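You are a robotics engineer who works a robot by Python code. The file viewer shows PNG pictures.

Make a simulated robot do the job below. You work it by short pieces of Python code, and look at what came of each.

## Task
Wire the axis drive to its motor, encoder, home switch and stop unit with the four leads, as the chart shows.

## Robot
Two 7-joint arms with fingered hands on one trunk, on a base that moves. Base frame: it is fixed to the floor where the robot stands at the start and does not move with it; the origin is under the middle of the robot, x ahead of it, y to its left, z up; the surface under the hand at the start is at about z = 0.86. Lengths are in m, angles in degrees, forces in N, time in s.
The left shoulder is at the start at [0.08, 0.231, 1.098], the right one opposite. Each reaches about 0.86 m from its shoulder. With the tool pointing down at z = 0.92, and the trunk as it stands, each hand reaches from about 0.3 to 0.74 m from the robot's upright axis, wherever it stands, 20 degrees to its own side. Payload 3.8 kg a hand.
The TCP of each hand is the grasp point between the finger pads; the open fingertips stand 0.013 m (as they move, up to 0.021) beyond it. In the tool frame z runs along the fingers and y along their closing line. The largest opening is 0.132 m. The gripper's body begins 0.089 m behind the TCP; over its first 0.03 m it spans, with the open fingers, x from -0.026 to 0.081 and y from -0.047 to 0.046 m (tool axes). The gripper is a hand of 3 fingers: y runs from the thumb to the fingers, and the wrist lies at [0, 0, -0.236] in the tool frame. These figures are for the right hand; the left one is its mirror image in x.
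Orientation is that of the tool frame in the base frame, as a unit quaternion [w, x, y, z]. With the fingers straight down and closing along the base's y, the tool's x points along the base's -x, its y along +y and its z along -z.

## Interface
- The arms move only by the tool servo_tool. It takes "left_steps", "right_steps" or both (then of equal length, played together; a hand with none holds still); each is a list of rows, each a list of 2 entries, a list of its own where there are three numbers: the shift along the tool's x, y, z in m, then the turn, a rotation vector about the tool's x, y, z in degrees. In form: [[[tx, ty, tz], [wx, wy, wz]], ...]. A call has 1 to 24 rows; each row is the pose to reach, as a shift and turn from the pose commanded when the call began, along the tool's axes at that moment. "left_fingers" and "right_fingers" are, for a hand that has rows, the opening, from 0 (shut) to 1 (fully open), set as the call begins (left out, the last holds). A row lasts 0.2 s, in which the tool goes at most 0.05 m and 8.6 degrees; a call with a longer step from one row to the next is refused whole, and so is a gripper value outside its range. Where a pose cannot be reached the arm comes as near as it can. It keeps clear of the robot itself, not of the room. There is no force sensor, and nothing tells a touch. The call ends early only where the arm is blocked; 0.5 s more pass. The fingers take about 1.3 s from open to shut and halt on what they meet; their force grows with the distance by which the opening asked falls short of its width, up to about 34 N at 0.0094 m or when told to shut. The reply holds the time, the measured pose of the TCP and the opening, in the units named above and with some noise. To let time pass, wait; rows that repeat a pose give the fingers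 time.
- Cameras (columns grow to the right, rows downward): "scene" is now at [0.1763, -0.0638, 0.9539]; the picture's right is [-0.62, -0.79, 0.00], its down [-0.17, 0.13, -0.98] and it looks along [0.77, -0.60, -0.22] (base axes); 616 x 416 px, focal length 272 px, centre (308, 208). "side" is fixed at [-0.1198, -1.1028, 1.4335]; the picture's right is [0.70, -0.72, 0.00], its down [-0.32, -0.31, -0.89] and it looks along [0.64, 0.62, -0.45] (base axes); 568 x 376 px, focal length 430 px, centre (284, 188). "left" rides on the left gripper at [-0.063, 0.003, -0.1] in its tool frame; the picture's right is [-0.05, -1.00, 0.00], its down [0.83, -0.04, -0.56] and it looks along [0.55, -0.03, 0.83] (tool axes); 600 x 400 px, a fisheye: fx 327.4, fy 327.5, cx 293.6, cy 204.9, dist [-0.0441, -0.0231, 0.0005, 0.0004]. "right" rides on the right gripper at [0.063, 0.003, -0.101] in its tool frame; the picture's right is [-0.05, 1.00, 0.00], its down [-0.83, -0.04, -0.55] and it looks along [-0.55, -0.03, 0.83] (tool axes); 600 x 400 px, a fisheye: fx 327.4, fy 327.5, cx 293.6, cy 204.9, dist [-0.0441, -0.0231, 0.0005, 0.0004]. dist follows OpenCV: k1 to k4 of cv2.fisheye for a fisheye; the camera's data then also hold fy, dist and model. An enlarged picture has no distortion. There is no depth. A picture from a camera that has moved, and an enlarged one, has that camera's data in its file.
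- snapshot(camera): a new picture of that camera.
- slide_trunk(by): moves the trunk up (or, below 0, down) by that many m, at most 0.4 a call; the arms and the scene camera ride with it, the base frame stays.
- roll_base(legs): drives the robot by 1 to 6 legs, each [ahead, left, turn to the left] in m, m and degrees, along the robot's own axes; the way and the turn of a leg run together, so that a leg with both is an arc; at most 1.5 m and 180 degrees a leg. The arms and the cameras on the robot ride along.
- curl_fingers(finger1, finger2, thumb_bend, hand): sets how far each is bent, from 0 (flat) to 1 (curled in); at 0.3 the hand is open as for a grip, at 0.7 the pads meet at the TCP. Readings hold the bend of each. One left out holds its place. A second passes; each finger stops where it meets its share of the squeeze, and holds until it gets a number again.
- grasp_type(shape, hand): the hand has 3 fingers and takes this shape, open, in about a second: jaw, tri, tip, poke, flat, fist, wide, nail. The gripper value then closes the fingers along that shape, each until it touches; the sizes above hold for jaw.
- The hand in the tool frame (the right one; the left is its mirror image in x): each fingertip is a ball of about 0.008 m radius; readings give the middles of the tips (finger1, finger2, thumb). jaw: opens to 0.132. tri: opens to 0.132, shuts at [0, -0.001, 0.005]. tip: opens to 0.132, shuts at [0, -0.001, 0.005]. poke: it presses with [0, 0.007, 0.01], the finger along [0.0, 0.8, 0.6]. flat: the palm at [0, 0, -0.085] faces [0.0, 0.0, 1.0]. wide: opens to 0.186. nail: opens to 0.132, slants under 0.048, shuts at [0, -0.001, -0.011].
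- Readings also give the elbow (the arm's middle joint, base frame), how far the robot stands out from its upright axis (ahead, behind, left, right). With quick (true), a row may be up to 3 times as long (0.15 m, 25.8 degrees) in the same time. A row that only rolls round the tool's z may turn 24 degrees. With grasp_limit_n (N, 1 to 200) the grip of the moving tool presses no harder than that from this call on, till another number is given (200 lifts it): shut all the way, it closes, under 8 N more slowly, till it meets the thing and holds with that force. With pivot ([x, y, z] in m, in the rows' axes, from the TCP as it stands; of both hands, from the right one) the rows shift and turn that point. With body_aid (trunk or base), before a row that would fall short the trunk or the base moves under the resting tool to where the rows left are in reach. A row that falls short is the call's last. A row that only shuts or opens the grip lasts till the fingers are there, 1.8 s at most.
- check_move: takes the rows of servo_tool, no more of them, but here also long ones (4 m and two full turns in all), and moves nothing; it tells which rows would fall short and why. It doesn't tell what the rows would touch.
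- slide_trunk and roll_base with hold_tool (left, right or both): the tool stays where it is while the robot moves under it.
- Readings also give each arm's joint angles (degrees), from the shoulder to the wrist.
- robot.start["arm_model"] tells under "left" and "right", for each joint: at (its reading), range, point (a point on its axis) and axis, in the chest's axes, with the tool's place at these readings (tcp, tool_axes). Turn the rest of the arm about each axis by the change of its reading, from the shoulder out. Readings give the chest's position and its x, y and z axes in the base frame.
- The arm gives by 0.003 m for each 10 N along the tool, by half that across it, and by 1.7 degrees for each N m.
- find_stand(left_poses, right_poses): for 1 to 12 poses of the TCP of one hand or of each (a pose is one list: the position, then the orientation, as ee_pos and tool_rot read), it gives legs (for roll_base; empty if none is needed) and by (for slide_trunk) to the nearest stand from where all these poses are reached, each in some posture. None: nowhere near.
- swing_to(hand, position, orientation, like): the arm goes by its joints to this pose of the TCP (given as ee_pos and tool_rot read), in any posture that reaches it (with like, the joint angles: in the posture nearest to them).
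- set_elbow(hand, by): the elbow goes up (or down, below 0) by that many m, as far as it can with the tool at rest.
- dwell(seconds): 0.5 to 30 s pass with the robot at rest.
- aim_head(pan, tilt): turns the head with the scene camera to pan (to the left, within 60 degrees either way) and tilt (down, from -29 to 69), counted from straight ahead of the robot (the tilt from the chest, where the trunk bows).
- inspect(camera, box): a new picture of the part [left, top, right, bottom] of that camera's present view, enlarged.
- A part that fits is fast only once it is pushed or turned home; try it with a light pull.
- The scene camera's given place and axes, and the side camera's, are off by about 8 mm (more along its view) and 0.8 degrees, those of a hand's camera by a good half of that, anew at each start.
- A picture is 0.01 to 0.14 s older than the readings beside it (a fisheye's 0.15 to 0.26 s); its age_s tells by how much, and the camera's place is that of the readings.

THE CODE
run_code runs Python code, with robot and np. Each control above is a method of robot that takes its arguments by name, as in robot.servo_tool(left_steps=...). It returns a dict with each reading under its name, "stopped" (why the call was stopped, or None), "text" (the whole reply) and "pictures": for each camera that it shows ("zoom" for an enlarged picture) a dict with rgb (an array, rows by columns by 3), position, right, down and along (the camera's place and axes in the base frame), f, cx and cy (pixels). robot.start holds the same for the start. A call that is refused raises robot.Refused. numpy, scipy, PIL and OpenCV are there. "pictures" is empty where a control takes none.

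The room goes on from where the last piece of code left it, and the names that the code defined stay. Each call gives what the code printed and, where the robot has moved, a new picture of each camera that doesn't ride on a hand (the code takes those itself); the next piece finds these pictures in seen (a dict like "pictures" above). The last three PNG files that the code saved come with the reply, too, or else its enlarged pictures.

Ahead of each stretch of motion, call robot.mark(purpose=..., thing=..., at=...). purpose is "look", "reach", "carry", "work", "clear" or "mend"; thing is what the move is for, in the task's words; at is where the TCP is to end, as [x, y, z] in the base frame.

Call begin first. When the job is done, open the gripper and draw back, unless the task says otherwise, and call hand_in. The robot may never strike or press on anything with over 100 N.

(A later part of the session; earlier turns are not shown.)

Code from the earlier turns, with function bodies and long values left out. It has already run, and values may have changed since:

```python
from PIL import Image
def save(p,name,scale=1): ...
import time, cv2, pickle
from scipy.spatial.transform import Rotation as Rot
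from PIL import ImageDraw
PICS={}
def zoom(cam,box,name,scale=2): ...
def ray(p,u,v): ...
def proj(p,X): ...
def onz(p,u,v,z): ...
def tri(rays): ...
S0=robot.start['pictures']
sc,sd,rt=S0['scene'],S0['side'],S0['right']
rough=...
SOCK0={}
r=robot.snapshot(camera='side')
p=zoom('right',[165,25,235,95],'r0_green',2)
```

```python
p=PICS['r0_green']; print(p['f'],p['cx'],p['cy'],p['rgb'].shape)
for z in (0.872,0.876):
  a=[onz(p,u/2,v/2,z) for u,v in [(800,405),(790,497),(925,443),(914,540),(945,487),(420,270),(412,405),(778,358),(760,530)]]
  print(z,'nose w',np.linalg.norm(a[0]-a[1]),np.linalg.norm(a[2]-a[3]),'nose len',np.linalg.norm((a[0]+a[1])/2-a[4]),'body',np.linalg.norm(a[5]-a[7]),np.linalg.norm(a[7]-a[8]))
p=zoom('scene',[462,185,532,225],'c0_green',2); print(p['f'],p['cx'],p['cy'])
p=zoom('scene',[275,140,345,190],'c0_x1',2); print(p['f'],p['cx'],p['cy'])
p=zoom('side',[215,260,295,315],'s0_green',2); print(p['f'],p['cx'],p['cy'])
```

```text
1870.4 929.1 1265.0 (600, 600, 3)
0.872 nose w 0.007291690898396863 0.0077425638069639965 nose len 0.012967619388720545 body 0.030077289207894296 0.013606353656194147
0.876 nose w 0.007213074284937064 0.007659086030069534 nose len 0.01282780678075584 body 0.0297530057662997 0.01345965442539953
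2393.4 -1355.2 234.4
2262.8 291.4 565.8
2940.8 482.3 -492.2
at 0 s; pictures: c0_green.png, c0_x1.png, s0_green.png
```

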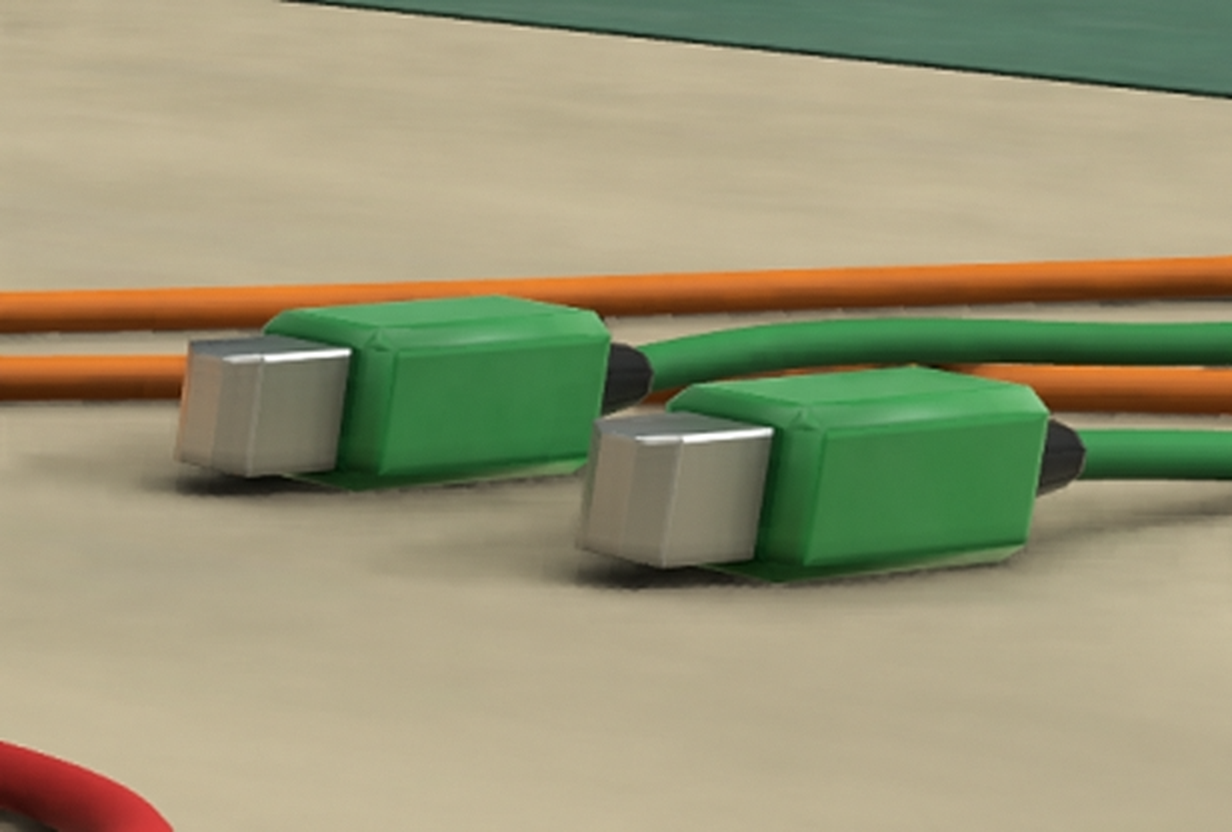

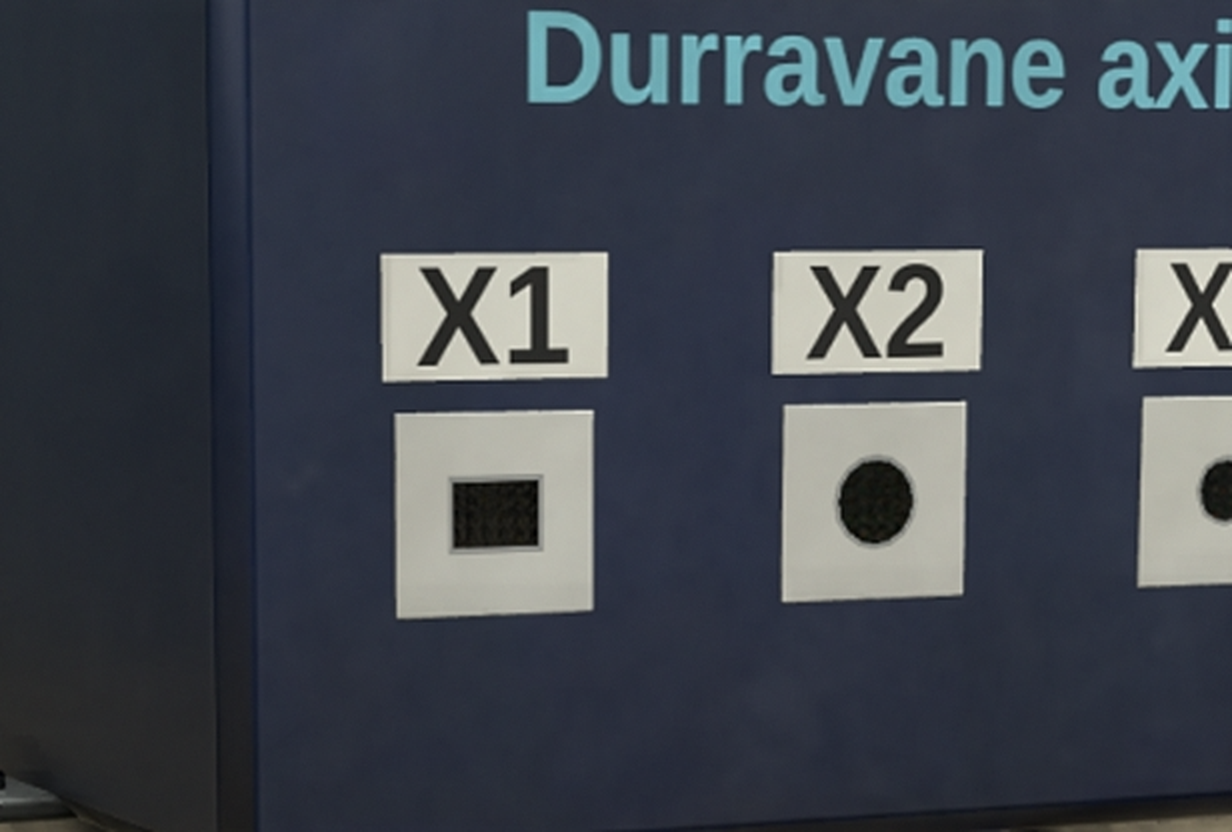

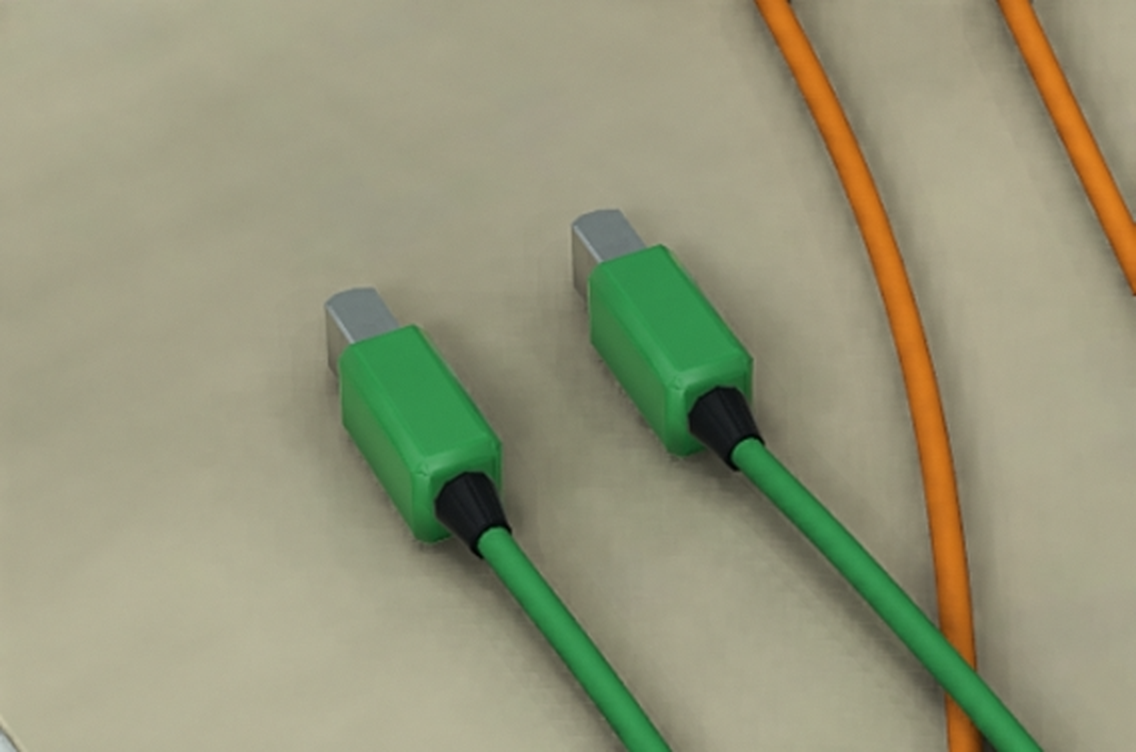

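```python
p=zoom('right',[280,135,345,200],'r0_or',2); print(p['f'],p['cx'],p['cy'])
p=zoom('right',[380,140,445,205],'r0_bl',2); print(p['f'],p['cx'],p['cy'])
p=zoom('scene',[45,210,145,270],'c0_red',2); print(p['f'],p['cx'],p['cy'])
```

```text
2238.2 166.8 562.3
2238.2 -578.7 545.8
1675.4 1620.1 10.9
at 0 s; pictures: r0_or.png, r0_bl.png, c0_red.png
```

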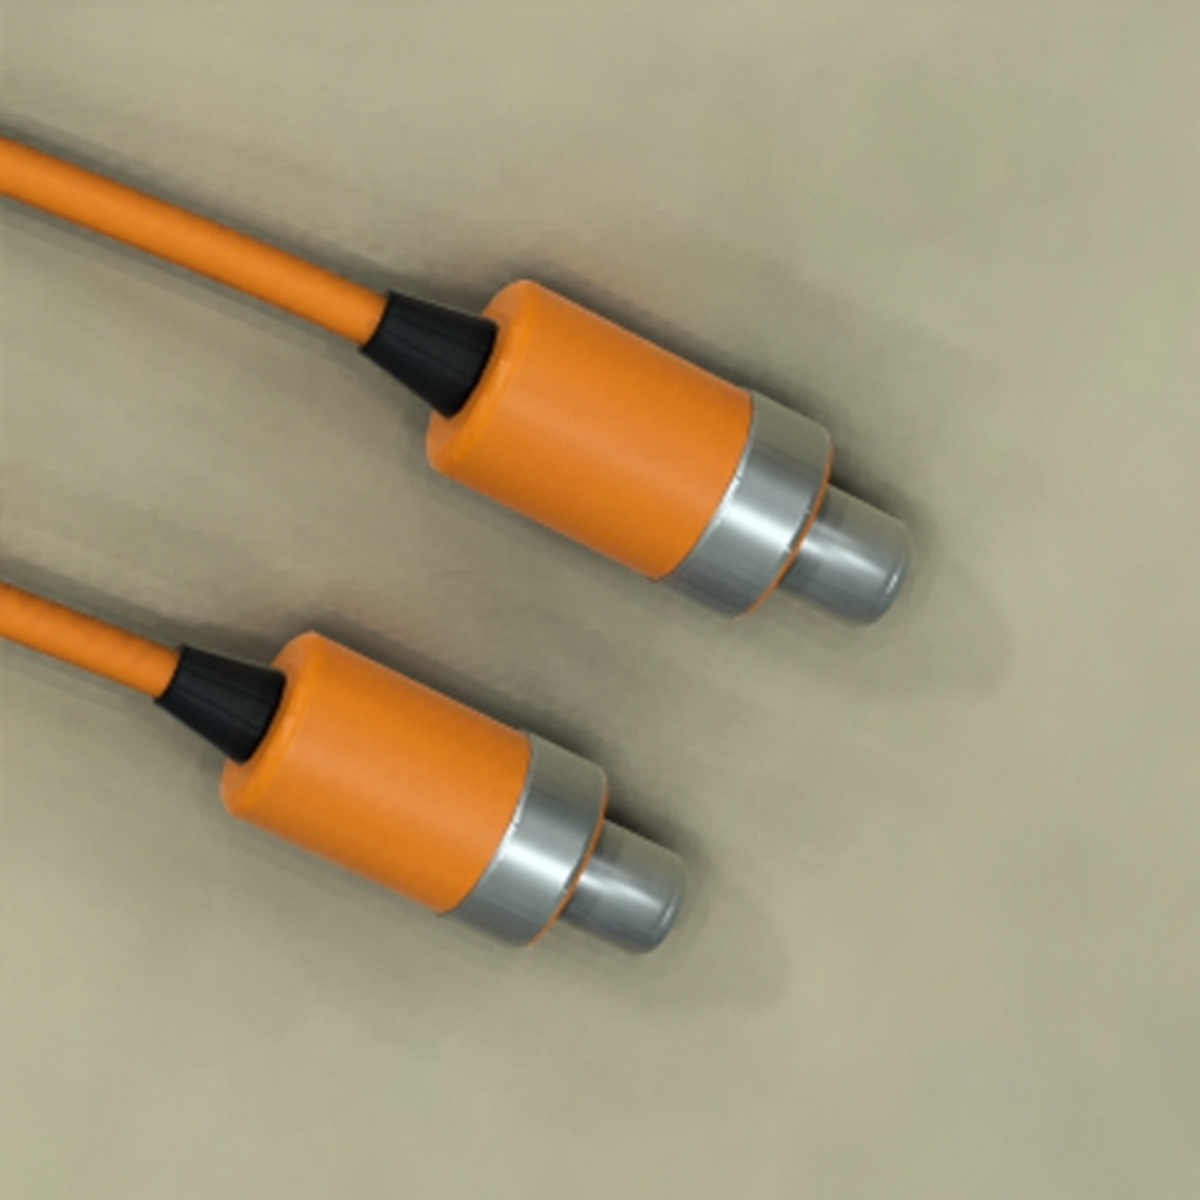

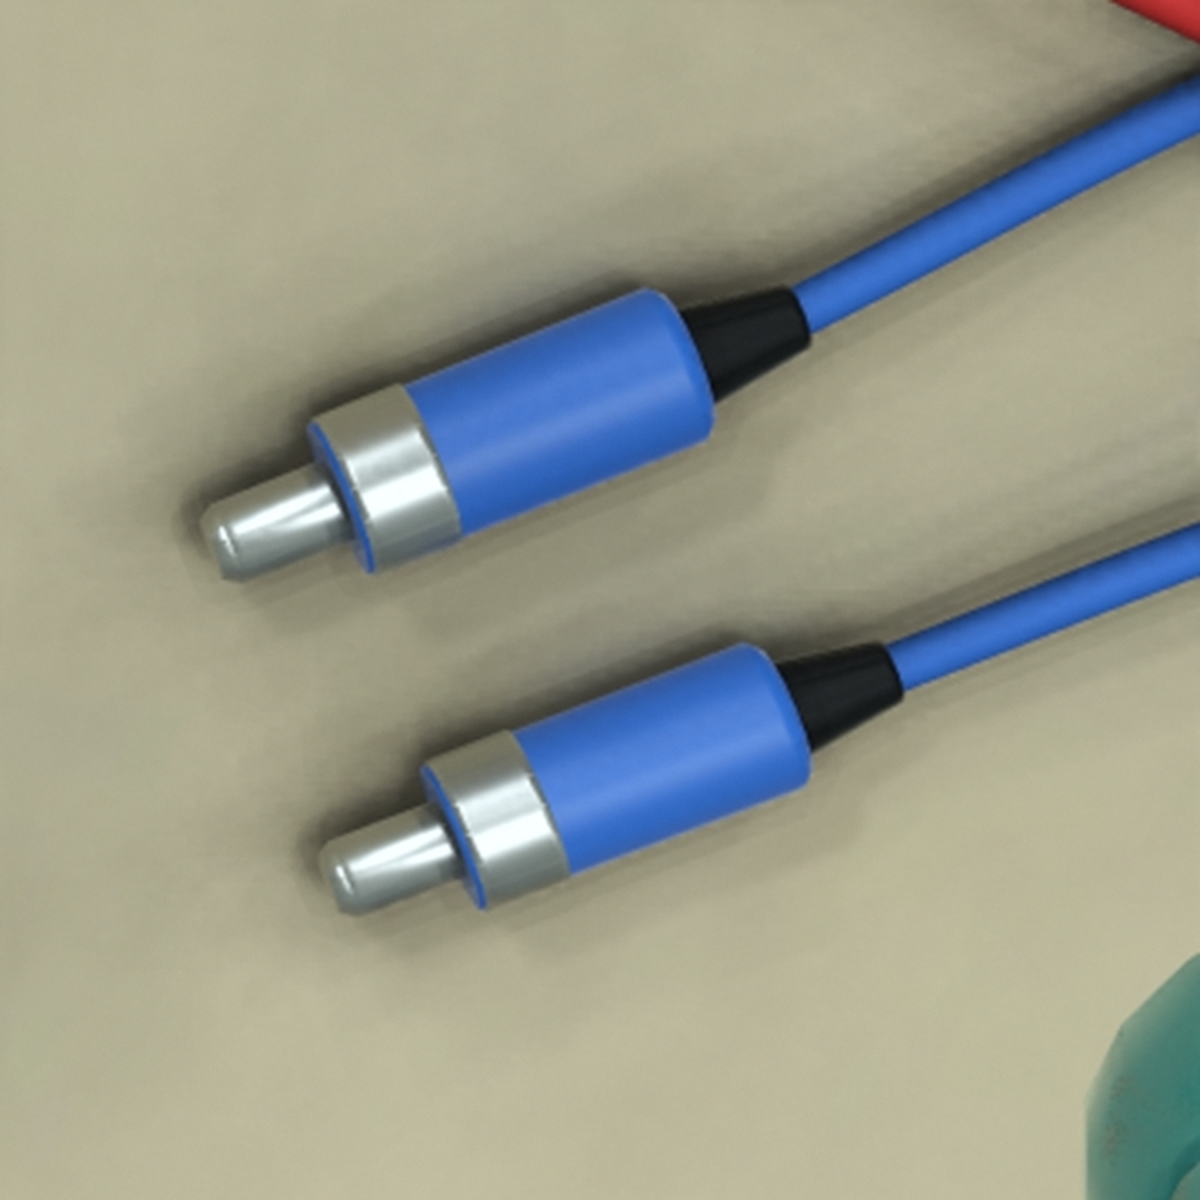

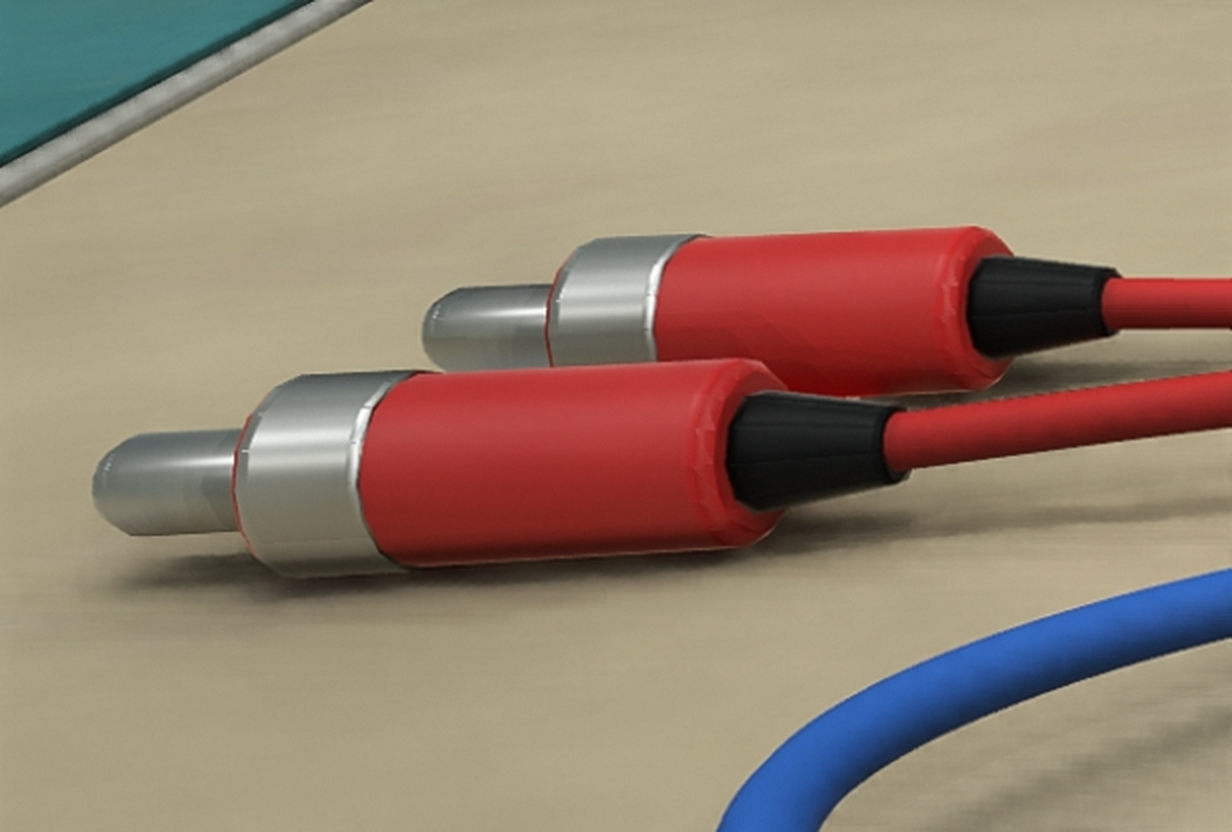

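```python
from scipy.ndimage import map_coordinates, gaussian_filter
from scipy.optimize import least_squares
def D(p,a,b,z): return np.linalg.norm(onz(p,a[0]/2,a[1]/2,z)-onz(p,b[0]/2,b[1]/2,z))*1000
p=PICS['r0_or']; z=0.870
print('orange dia',D(p,(745,392),(655,578),z),'len',D(p,(518,277),(828,430),z),'pin dia',D(p,(895,520),(845,622),z),'pin len',D(p,(785,525),(893,578),z))
p=PICS['r0_bl']; z=0.868
print('blue dia',D(p,(410,387),(466,533),z),'len',D(p,(310,424),(662,287),z),'pin dia',D(p,(215,503),(243,580),z),'pin len',D(p,(340,498),(210,547),z))
YAW0=np.radians(-12.5)
def UV(yaw): return np.array([np.cos(yaw),np.sin(yaw),0]),np.array([-np.sin(yaw),np.cos(yaw),0])
U,V=UV(YAW0); Z=np.array([0,0,1.])
def toT(X): X=np.array(X); return np.stack([X@U,X@V,X[...,2]],-1)
def frT(u,v,z): return u*U+v*V+z*Z
def gray(p): return p['rgb'].astype(float).mean(2)
def find_plate(p,uv,dbg=False):
    """white plate around pixel uv (the hole); returns 4 corners (unordered cyc) and the hole centre"""
    g=p['rgb'].astype(float).min(2); gs=gaussian_filter(g,0.7)
    u,v=int(round(uv[0])),int(round(uv[1]))
    best=None
    for th in (100,120,80,140,60):
        m=(gs>th).astype(np.uint8)
        cs,h=cv2.findContours(m,cv2.RETR_CCOMP,cv2.CHAIN_APPROX_NONE)
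        for i,c in enumerate(cs):
            if h[0][i][3]!=-1 or h[0][i][2]==-1: continue
            A=cv2.contourArea(c)
            if A<150: continue
            kids=[j for j in range(len(cs)) if h[0][j][3]==i and cv2.contourArea(cs[j])>0.01*A]
            if len(kids)!=1: continue
            q=cv2.approxPolyDP(c,0.04*cv2.arcLength(c,True),True)
            if len(q)!=4: continue
            hc=cs[kids[0]][:,0].mean(0); ctr=q[:,0].mean(0)
            if np.linalg.norm(hc-ctr)>0.12*np.sqrt(A): continue
            d=np.linalg.norm(hc-uv)
            if d<1.0*np.sqrt(A) and (best is None or d<best[0]-2): best=(d,q[:,0].astype(float),hc)
        if best is not None: break
    if best is None: return None
    q=best[1]
    for it in range(2):
        L=[]
        for i in range(4):
            a,b=q[i],q[(i+1)%4]; t=(b-a)/np.linalg.norm(b-a); n=np.array([t[1],-t[0]])
            if n@(a-q.mean(0))<0: n=-n
            s=np.arange(-4,4.01,0.25); pts=[]
            for f in np.linspace(0.12,0.88,25):
                c=a+(b-a)*f; P=c[None]+s[:,None]*n
                pr=map_coordinates(gs,[P[:,1],P[:,0]],order=1); d=-np.gradient(pr); d=np.clip(d-0.3*d.max(),0,None)
                if d.sum()>0: pts.append(c+n*(d@s)/d.sum())
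            pts=np.array(pts); m=pts.mean(0); w=np.linalg.svd(pts-m)[2][1]; L.append((w,w@m))
        q=np.array([np.linalg.solve([L[i-1][0],L[i][0]],[L[i-1][1],L[i][1]]) for i in range(4)])
    # centre = crossing of diagonals
    h=lambda a:np.r_[a,1]; c=np.cross(np.cross(h(q[0]),h(q[2])),np.cross(h(q[1]),h(q[3])))
    return q,c[:2]/c[2]
def plate_pts(C,s=0.028,yaw=YAW0):
    u,v=UV(yaw); return np.array([C+a*s/2*v+b*s/2*Z for a,b in((1,1),(-1,1),(-1,-1),(1,-1))])
def order(p,q,C):
    e=np.array([proj(p,x) for x in plate_pts(C)]); e=e-e.mean(0)+q.mean(0)
    return np.array([q[np.argmin(np.linalg.norm(q-x,axis=1))] for x in e])
OBS=[]  # (pic, socket, corners)
def zbox(cam,uv,w):
    W,H={'scene':(616,416),'side':(568,376),'right':(600,400),'left':(600,400)}[cam]
    h=w*H/W if cam in('scene','side') else w
    l=min(max(uv[0]-w/2,0),W-w); t=min(max(uv[1]-h/2,0),H-h)
    return [int(l),int(t),int(l+w),int(t+h)]
def insp(cam,box):
    p=robot.inspect(camera=cam,box=box)['pictures']['zoom']; p['cam']=cam; return p
for k,v in rough.items():
    for p0,u,w in v:
        cam='scene' if p0 is sc else 'side' if p0 is sd else 'right'
        p=insp(cam,zbox(cam,(u,w),100 if cam!='right' else 80))
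        o,d=ray(p0,u,w); f=find_plate(p,proj(p,o+d))
        if f is None: print(k,cam,'none'); continue
        q=order(p,f[0],SOCK0[k]); OBS.append(dict(p=p,k=k,q=q,grp=cam+'0')); print(k,cam,p['f'],np.round(q.ravel(),1))
```

```text
orange dia 20.10421449027888 len 32.1366278779894 pin dia 11.20968250845785 pin len 11.657072588175897
blue dia 16.86162492991794 len 32.1851533764196 pin dia 8.916578055503896 pin len 12.26828870077817
X1 scene 1675.4 [268.6 172.7 342.3 171.  342.  246.  269.2 248.9]
X1 side 2414.1 [259.9 154.3 299.2 177.9 296.8 230.9 258.3 206.9]
X1 right 2166.1 [365.5 340.9 232.1 326.3 226.5 227.9 353.4 242.5]
X2 scene 1675.4 [276.9 175.7 345.1 174.1 343.5 246.2 276.1 249. ]
X2 side 2443.4 [259.9 153.4 302.7 178.9 299.4 234.4 257.1 208. ]
X2 right 2212.4 [373.6 345.8 234.1 330.4 241.4 230.2 373.8 245.5]
X3 scene 1663.8 [280.8 175.9 343.4 174.7 341.  243.5 278.9 246. ]
X3 side 2443.4 [255.3 148.2 301.8 175.9 297.3 233.1 251.5 204.5]
X3 right 2159.1 [384.7 340.9 245.7 325.6 266.  228.2 398.2 243.4]
X4 scene 1663.8 [280.9 179.5 339.1 178.  335.8 244.6 278.  247. ]
X4 side 2443.4 [258.2 147.5 308.8 177.8 302.9 236.6 253.2 205.5]
X4 right 2053.4 [379.8 336.2 244.3 321.2 277.  229.  405.6 243.8]
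ENC scene 1663.8 [269.5 178.2 370.7 175.9 377.  262.8 277.3 266.9]
ENC side 2414.1 [265.1 158.  295.5 176.  295.8 224.  266.3 205.6]
ENC right 1581.8 [326.1 310.1 236.  300.2 200.7 227.5 286.6 237.3]
MOT scene 1675.4 [225.9 174.7 340.5 172.2 350.1 264.6 237.4 269.4]
MOT side 2443.4 [265.7 154.3 293.7 171.  295.  218.2 267.  200.6]
HOME scene 1663.8 [294.4 178.5 341.6 177.5 336.5 237.5 289.6 239.3]
HOME side 2414.1 [255.6 131.8 321.3 170.9 309.7 234.6 245.2 194.3]
STOP scene 1663.8 [294.4 179.9 335.5 179.1 329.3 235.1 288.5 236.7]
STOP side 2414.1 [250.8 131.3 335.7 182.2 316.4 250.9 233.8 199.3]
STOP right 911.1 [379.6 293.7 310.5 286.2 361.8 246.2 426.9 253.7]
at 0 s; pictures: 043_zoom.png, 044_zoom.png, 045_zoom.png
```

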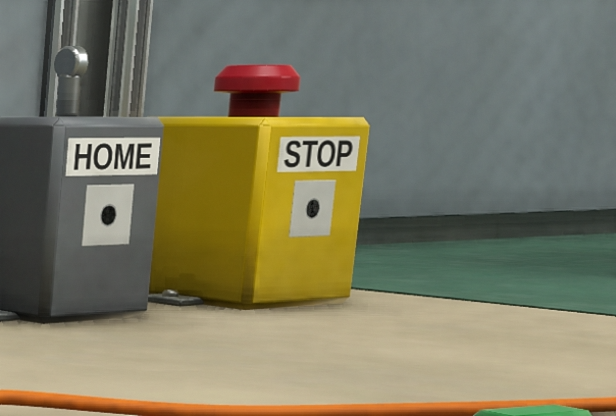

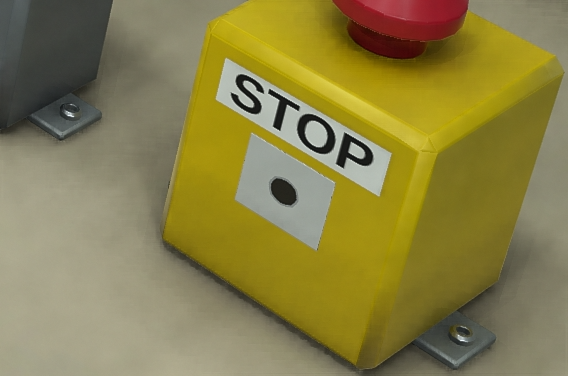

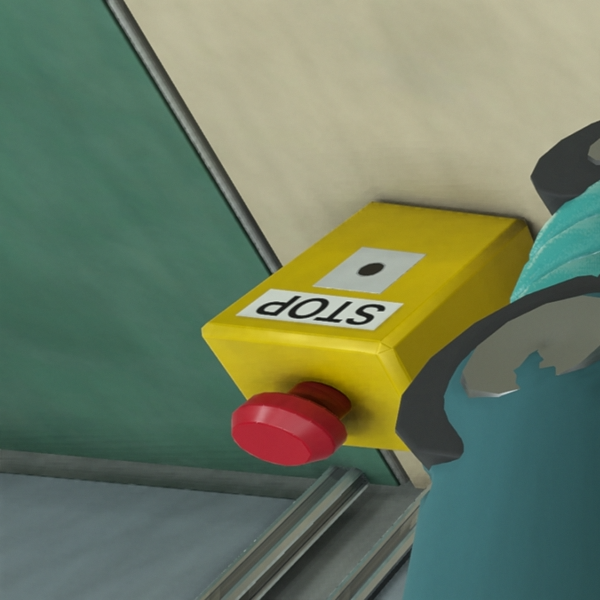

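```python
NAMES=['X1','X2','X3','X4','ENC','MOT','HOME','STOP']
DEV={'X1':0,'X2':0,'X3':0,'X4':0,'ENC':1,'MOT':1,'HOME':2,'STOP':3}
def Rc(p): return np.array([p['right'],p['down'],p['along']]).T
def corr(p,c):
    """c: shift (3) and turn (3, rad) in the camera's own axes"""
    R=Rc(p); u_,_,vt=np.linalg.svd(R); R=u_@vt
    R2=R@Rot.from_rotvec(c[3:]).as_matrix(); q=dict(p); q['position']=np.array(p['position'])+R@c[:3]
    q['right'],q['down'],q['along']=R2.T; return q
def ba0():
    def unpack(x):
        cams={g:x[6*i:6*i+6] for i,g in enumerate(['scene0','side0','right0'])}
        xy=x[18:34].reshape(8,2); z=x[34]; s=x[35]; yaws=x[36:40]; return cams,xy,z,s,yaws
    def res(x):
        cams,xy,z,s,yaws=unpack(x); r=[]
        for o in OBS:
            i=NAMES.index(o['k']); p=corr(o['p'],cams[o['grp']])
            P=plate_pts(np.r_[xy[i],z],s,yaws[DEV[o['k']]])
            r+=list((np.array([proj(p,a) for a in P])-o['q']).ravel()/0.7)
        for g,sg in(('scene0',1),('side0',1),('right0',.55)):
            r+=list(cams[g][:3]/(np.array([.005,.005,.009])*sg))+list(cams[g][3:]/(np.radians(.5)*sg))
        n=UV(yaws[0])[0][:2]; r+=[(xy[i]-xy[0])@n/1e-4 for i in(1,2,3)]
        r.append((xy[5]-xy[4])@UV(yaws[1])[0][:2]/1e-4)
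        return np.array(r)
    x0=np.r_[np.zeros(18),np.array([SOCK0[k][:2] for k in NAMES]).ravel(),.9075,.028,[YAW0]*4]
    s=least_squares(res,x0,x_scale=1e-3); cov=np.linalg.inv(s.jac.T@s.jac)
    return unpack(s.x),unpack(np.sqrt(np.diag(cov))),s
(cams,xy,zs,ps,yaws),sig,s=ba0()
print('rms',np.sqrt(np.mean(s.fun**2)))
for g in cams: print(g,cams[g][:3]*1000,np.degrees(cams[g][3:]))
for k,a,b in zip(NAMES,xy,sig[1]): print(k,a,toT(np.r_[a,zs]),b)
print(zs,sig[2],ps,sig[3],np.degrees(yaws),np.degrees(sig[4]))
# table height from the drive's lower edge
p=corr(PICS['r0_drive'],cams['right0']); n=UV(yaws[0])[0]
for uv in((180,231),(1075,337)):
    o,d=ray(p,uv[0]/2,uv[1]/2); t=((np.r_[xy[0],zs]+0.0005*n-o)@n)/(d@n); print('drive foot',toT(o+d*t))
```

```text
rms 1.6865682614619306
scene0 [4.3117 1.5139 1.8004] [-0.042  -0.2211 -0.4182]
side0 [ 0.7828 -1.4379 -3.2047] [-0.3388  0.3452  0.7449]
right0 [1.3198 0.4531 1.1391] [1.7709 0.1296 0.0922]
X1 [ 0.6854 -0.4481] [ 0.7662 -0.2891  0.8997] [0.0042 0.0029]
X2 [ 0.6725 -0.5071] [ 0.7663 -0.3495  0.8997] [0.0041 0.0029]
X3 [ 0.6596 -0.5661] [ 0.7665 -0.41    0.8997] [0.004 0.003]
X4 [ 0.6466 -0.6252] [ 0.7666 -0.4704  0.8997] [0.004  0.0031]
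ENC [ 0.7339 -0.2277] [ 0.7658 -0.0635  0.8997] [0.0046 0.0036]
MOT [ 0.7492 -0.1568] [0.7654 0.0091 0.8997] [0.0048 0.004 ]
HOME [ 0.6079 -0.8025] [ 0.7672 -0.652   0.8997] [0.0039 0.0039]
STOP [ 0.5777 -0.9407] [ 0.7676 -0.7934  0.8997] [0.0039 0.0047]
0.899701436171299 0.0037119753526732692 0.029554038919651776 0.00024419336207269986 [-12.3504 -12.1872 -12.2445 -12.5847] [0.2105 0.2956 0.5588 0.4626]
drive foot [ 0.7672 -0.5053  0.8522]
drive foot [ 0.7666 -0.2525  0.852 ]
at 0 s; pictures: none, as the robot has not moved
```

```python
def q2R(q): return Rot.from_quat([q[1],q[2],q[3],q[0]]).as_matrix()
def R2q(R): q=Rot.from_matrix(R).as_quat(); return [float(q[3]),float(q[0]),float(q[1]),float(q[2])]
ST={k:v for k,v in robot.start.items() if k not in('pictures','text','arm_model')}
def tcp(st=None,h='right'):
    st=st or ST; return np.array(st[h+'_ee_pos']),q2R(st[h+'_tool_rot'])
P0,R0=tcp()
print('cam in tool',R0.T@(rt['position']-P0),R0.T@Rc(rt))
Pl,Rl=tcp(h='left'); lt=S0['left']; print('cam in tool L',Rl.T@(lt['position']-Pl),Rl.T@Rc(lt))
def circ(p,C,r,n=60):
    d=C-p['position']; L=np.linalg.norm(d); d/=L; a=np.cross(d,[0.3,0.2,1]); a/=np.linalg.norm(a); b=np.cross(d,a)
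    rr=r*np.sqrt(1-(r/L)**2); c=C-d*r*r/L
    return np.array([proj(p,c+rr*(np.cos(t)*a+np.sin(t)*b)) for t in np.linspace(0,2*np.pi,n)])
def overlay(p,name,lines,scale=2):
    im=Image.fromarray(p['rgb']); im=im.resize((int(im.width*scale),int(im.height*scale)),Image.LANCZOS); d=ImageDraw.Draw(im)
    for L,c in lines:
        L=(np.array(L)+0.0)*scale
        if len(L)==1: x,y=L[0]; d.line([x-6,y,x+6,y],fill=c); d.line([x,y-6,x,y+6],fill=c)
        else: d.line([tuple(a) for a in L],fill=c,width=1)
    im.save(name)
for nm,box in(('a',[80,160,160,240]),('b',[425,130,525,230])):
    p=insp('right',box); PICS['r0_f'+nm]=p
    L=[]
    for t in ST['right_fingertips']:
        L.append((circ(p,P0+R0@np.array(t),0.008),'red')); L.append((circ(corr(p,cams['right0']),P0+R0@np.array(t),0.008),'yellow'))
    overlay(p,nm+'.png',L)
```

```text
cam in tool [ 0.0615  0.0046 -0.1003] [[-0.0519 -0.8309 -0.5539]
 [ 0.9986 -0.0434 -0.0285]
 [-0.0004 -0.5546  0.8321]]
cam in tool L [-0.0645  0.003  -0.1015] [[-0.0539  0.831   0.5536]
 [-0.9985 -0.0443 -0.0308]
 [-0.001  -0.5545  0.8322]]
at 0 s; pictures: a.png, b.png
```

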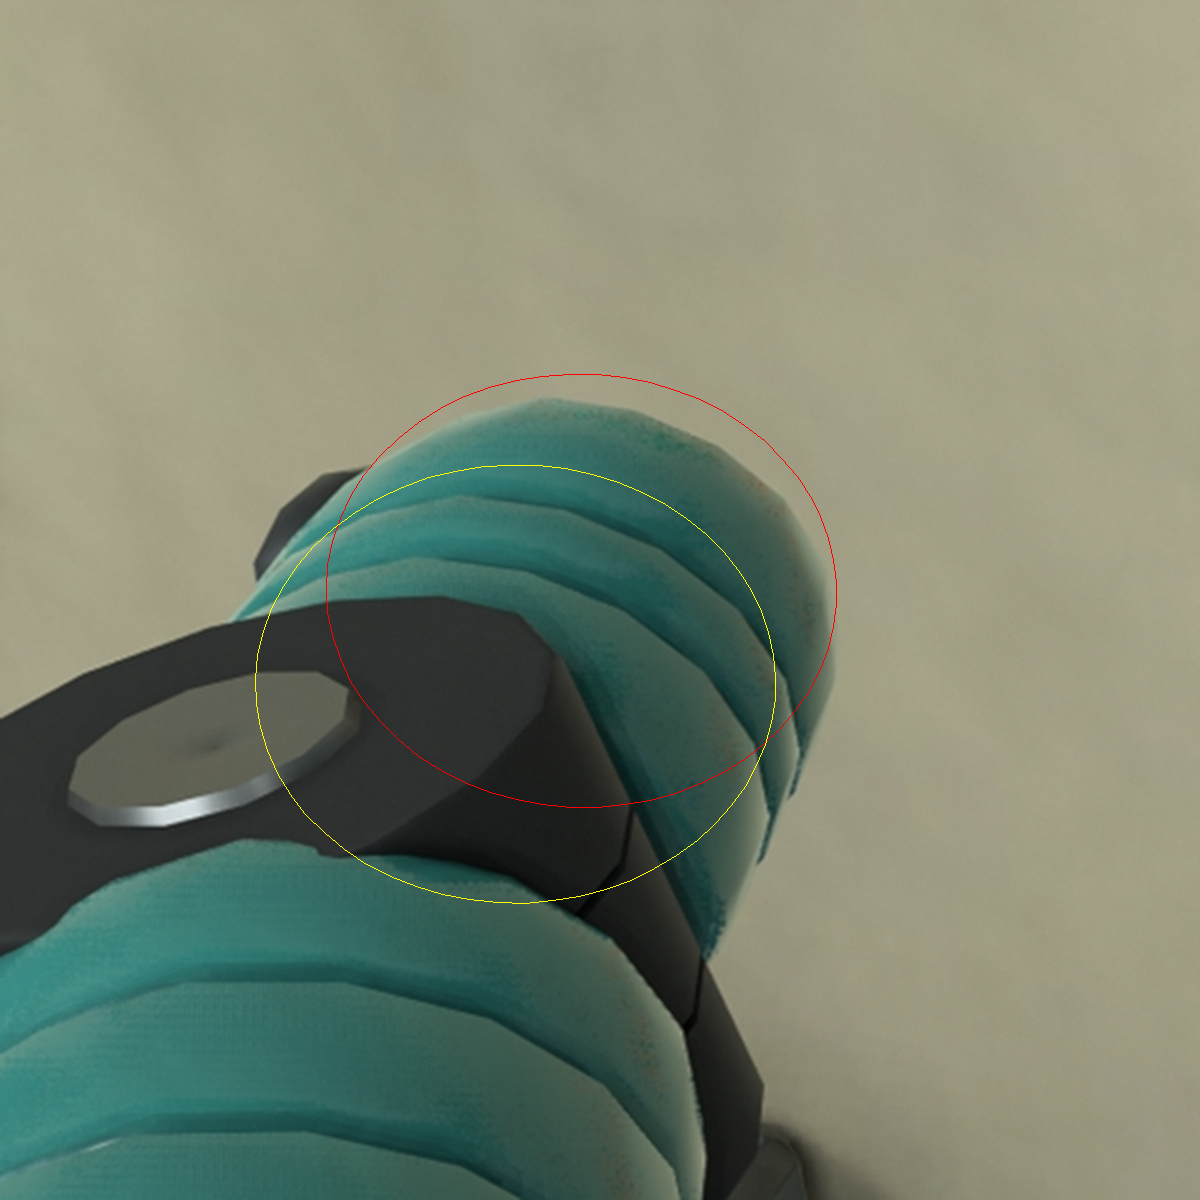

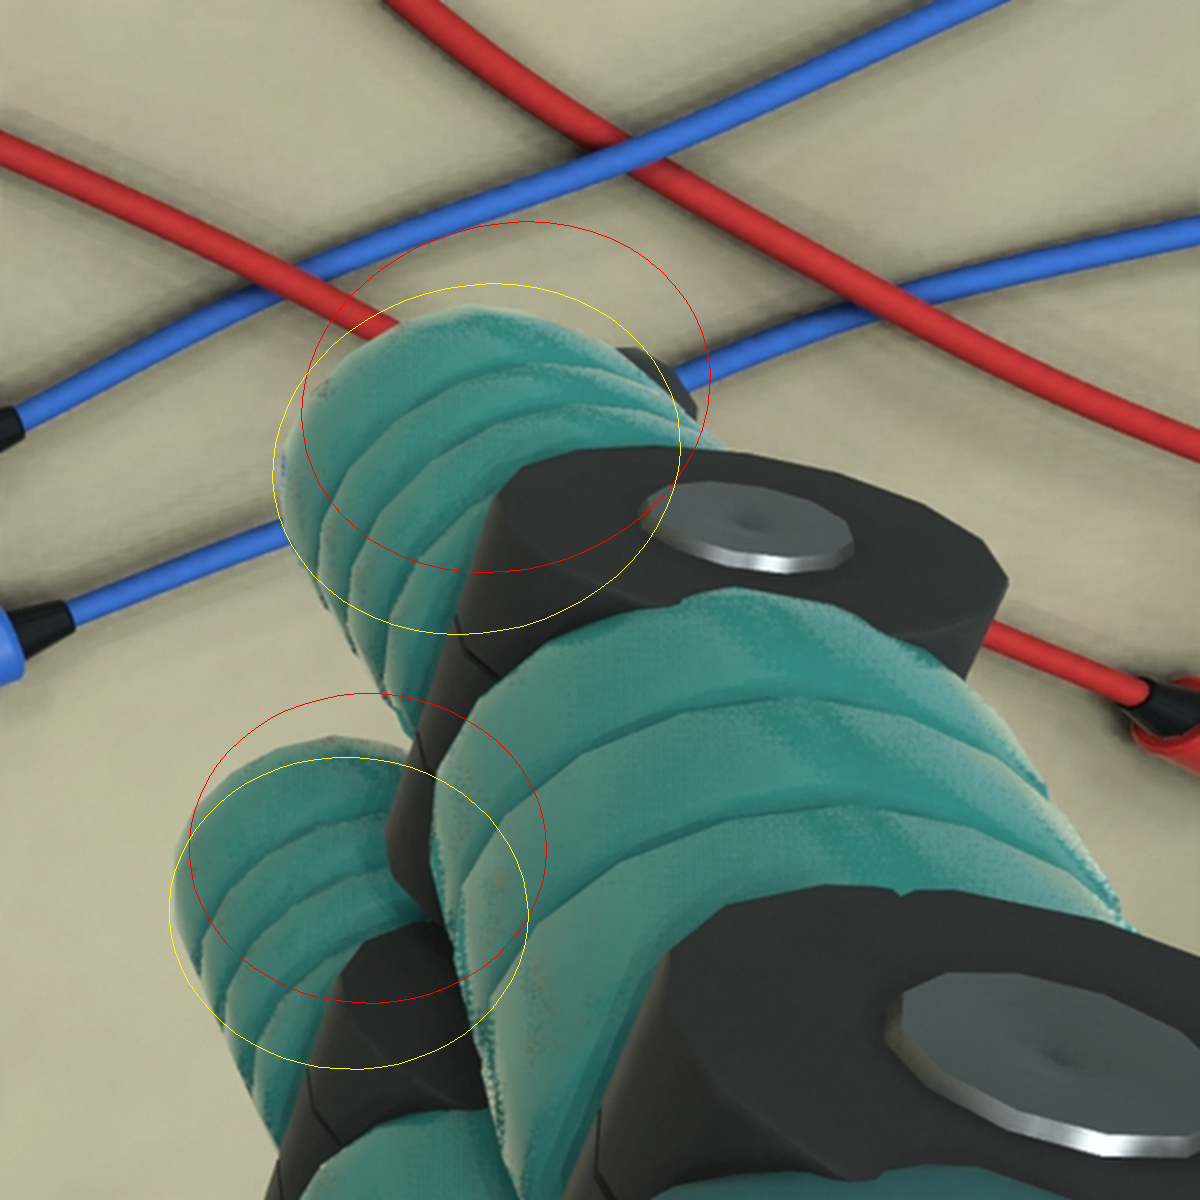

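```python
YAW0=np.radians(-12.3); U,V=UV(YAW0)
def projN(p,X):
    d=X-p['position']; c=np.stack([d@p['right'],d@p['down'],d@p['along']],-1)
    if p.get('model')=='fisheye':
        r=np.hypot(c[...,0],c[...,1])+1e-12; th=np.arctan2(r,c[...,2]); k=p['dist']
        td=th*(1+k[0]*th**2+k[1]*th**4+k[2]*th**6+k[3]*th**8)
        return np.stack([p['cx']+p['f']*td*c[...,0]/r,p['cy']+p['fy']*td*c[...,1]/r],-1)
    zz=np.where(c[...,2]>1e-3,c[...,2],1e-9)
    return np.stack([p['cx']+p['f']*c[...,0]/zz,p['cy']+p.get('fy',p['f'])*c[...,1]/zz],-1)
def topview(p,name,z=0.857,u=(0.33,0.86),v=(0.18,-1.0),res=0.0008,lines=()):
    us=np.arange(u[1],u[0],-res); vs=np.arange(v[0],v[1],-res)
    X=us[:,None,None]*U+vs[None,:,None]*V+z*Z; m=projN(p,X).astype(np.float32)
    im=Image.fromarray(cv2.remap(p['rgb'],m[...,0],m[...,1],cv2.INTER_CUBIC)); d=ImageDraw.Draw(im)
    px=lambda a,b:((v[0]-b)/res,(u[1]-a)/res)
    for a in np.arange(np.ceil(u[0]*10)/10,u[1],0.1): d.line([px(a,v[0]),px(a,v[1])],fill=(255,255,255)); d.text(px(a,v[0]),'%.1f'%a,fill='yellow')
    for b in np.arange(np.floor(v[0]*10)/10,v[1],-0.1): d.line([px(u[0],b),px(u[1],b)],fill=(255,255,255)); d.text(px(u[1],b),'%.1f'%b,fill='yellow')
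    for k,a in zip(NAMES,xy):
        t=toT(np.r_[a,0]); x,y=px(t[0],t[1]); d.ellipse([x-4,y-4,x+4,y+4],fill='magenta'); d.text((x+5,y),k,fill='magenta')
    for L,c in lines: d.line([px(a[0],a[1]) for a in L],fill=c,width=2)
    if name: im.save(name)
    return im
topview(corr(rt,cams['right0']),'a.png',z=0.855)
topview(corr(sd,cams['side0']),'b.png',z=0.855)
```

```text
at 0 s; pictures: a.png, b.png
```

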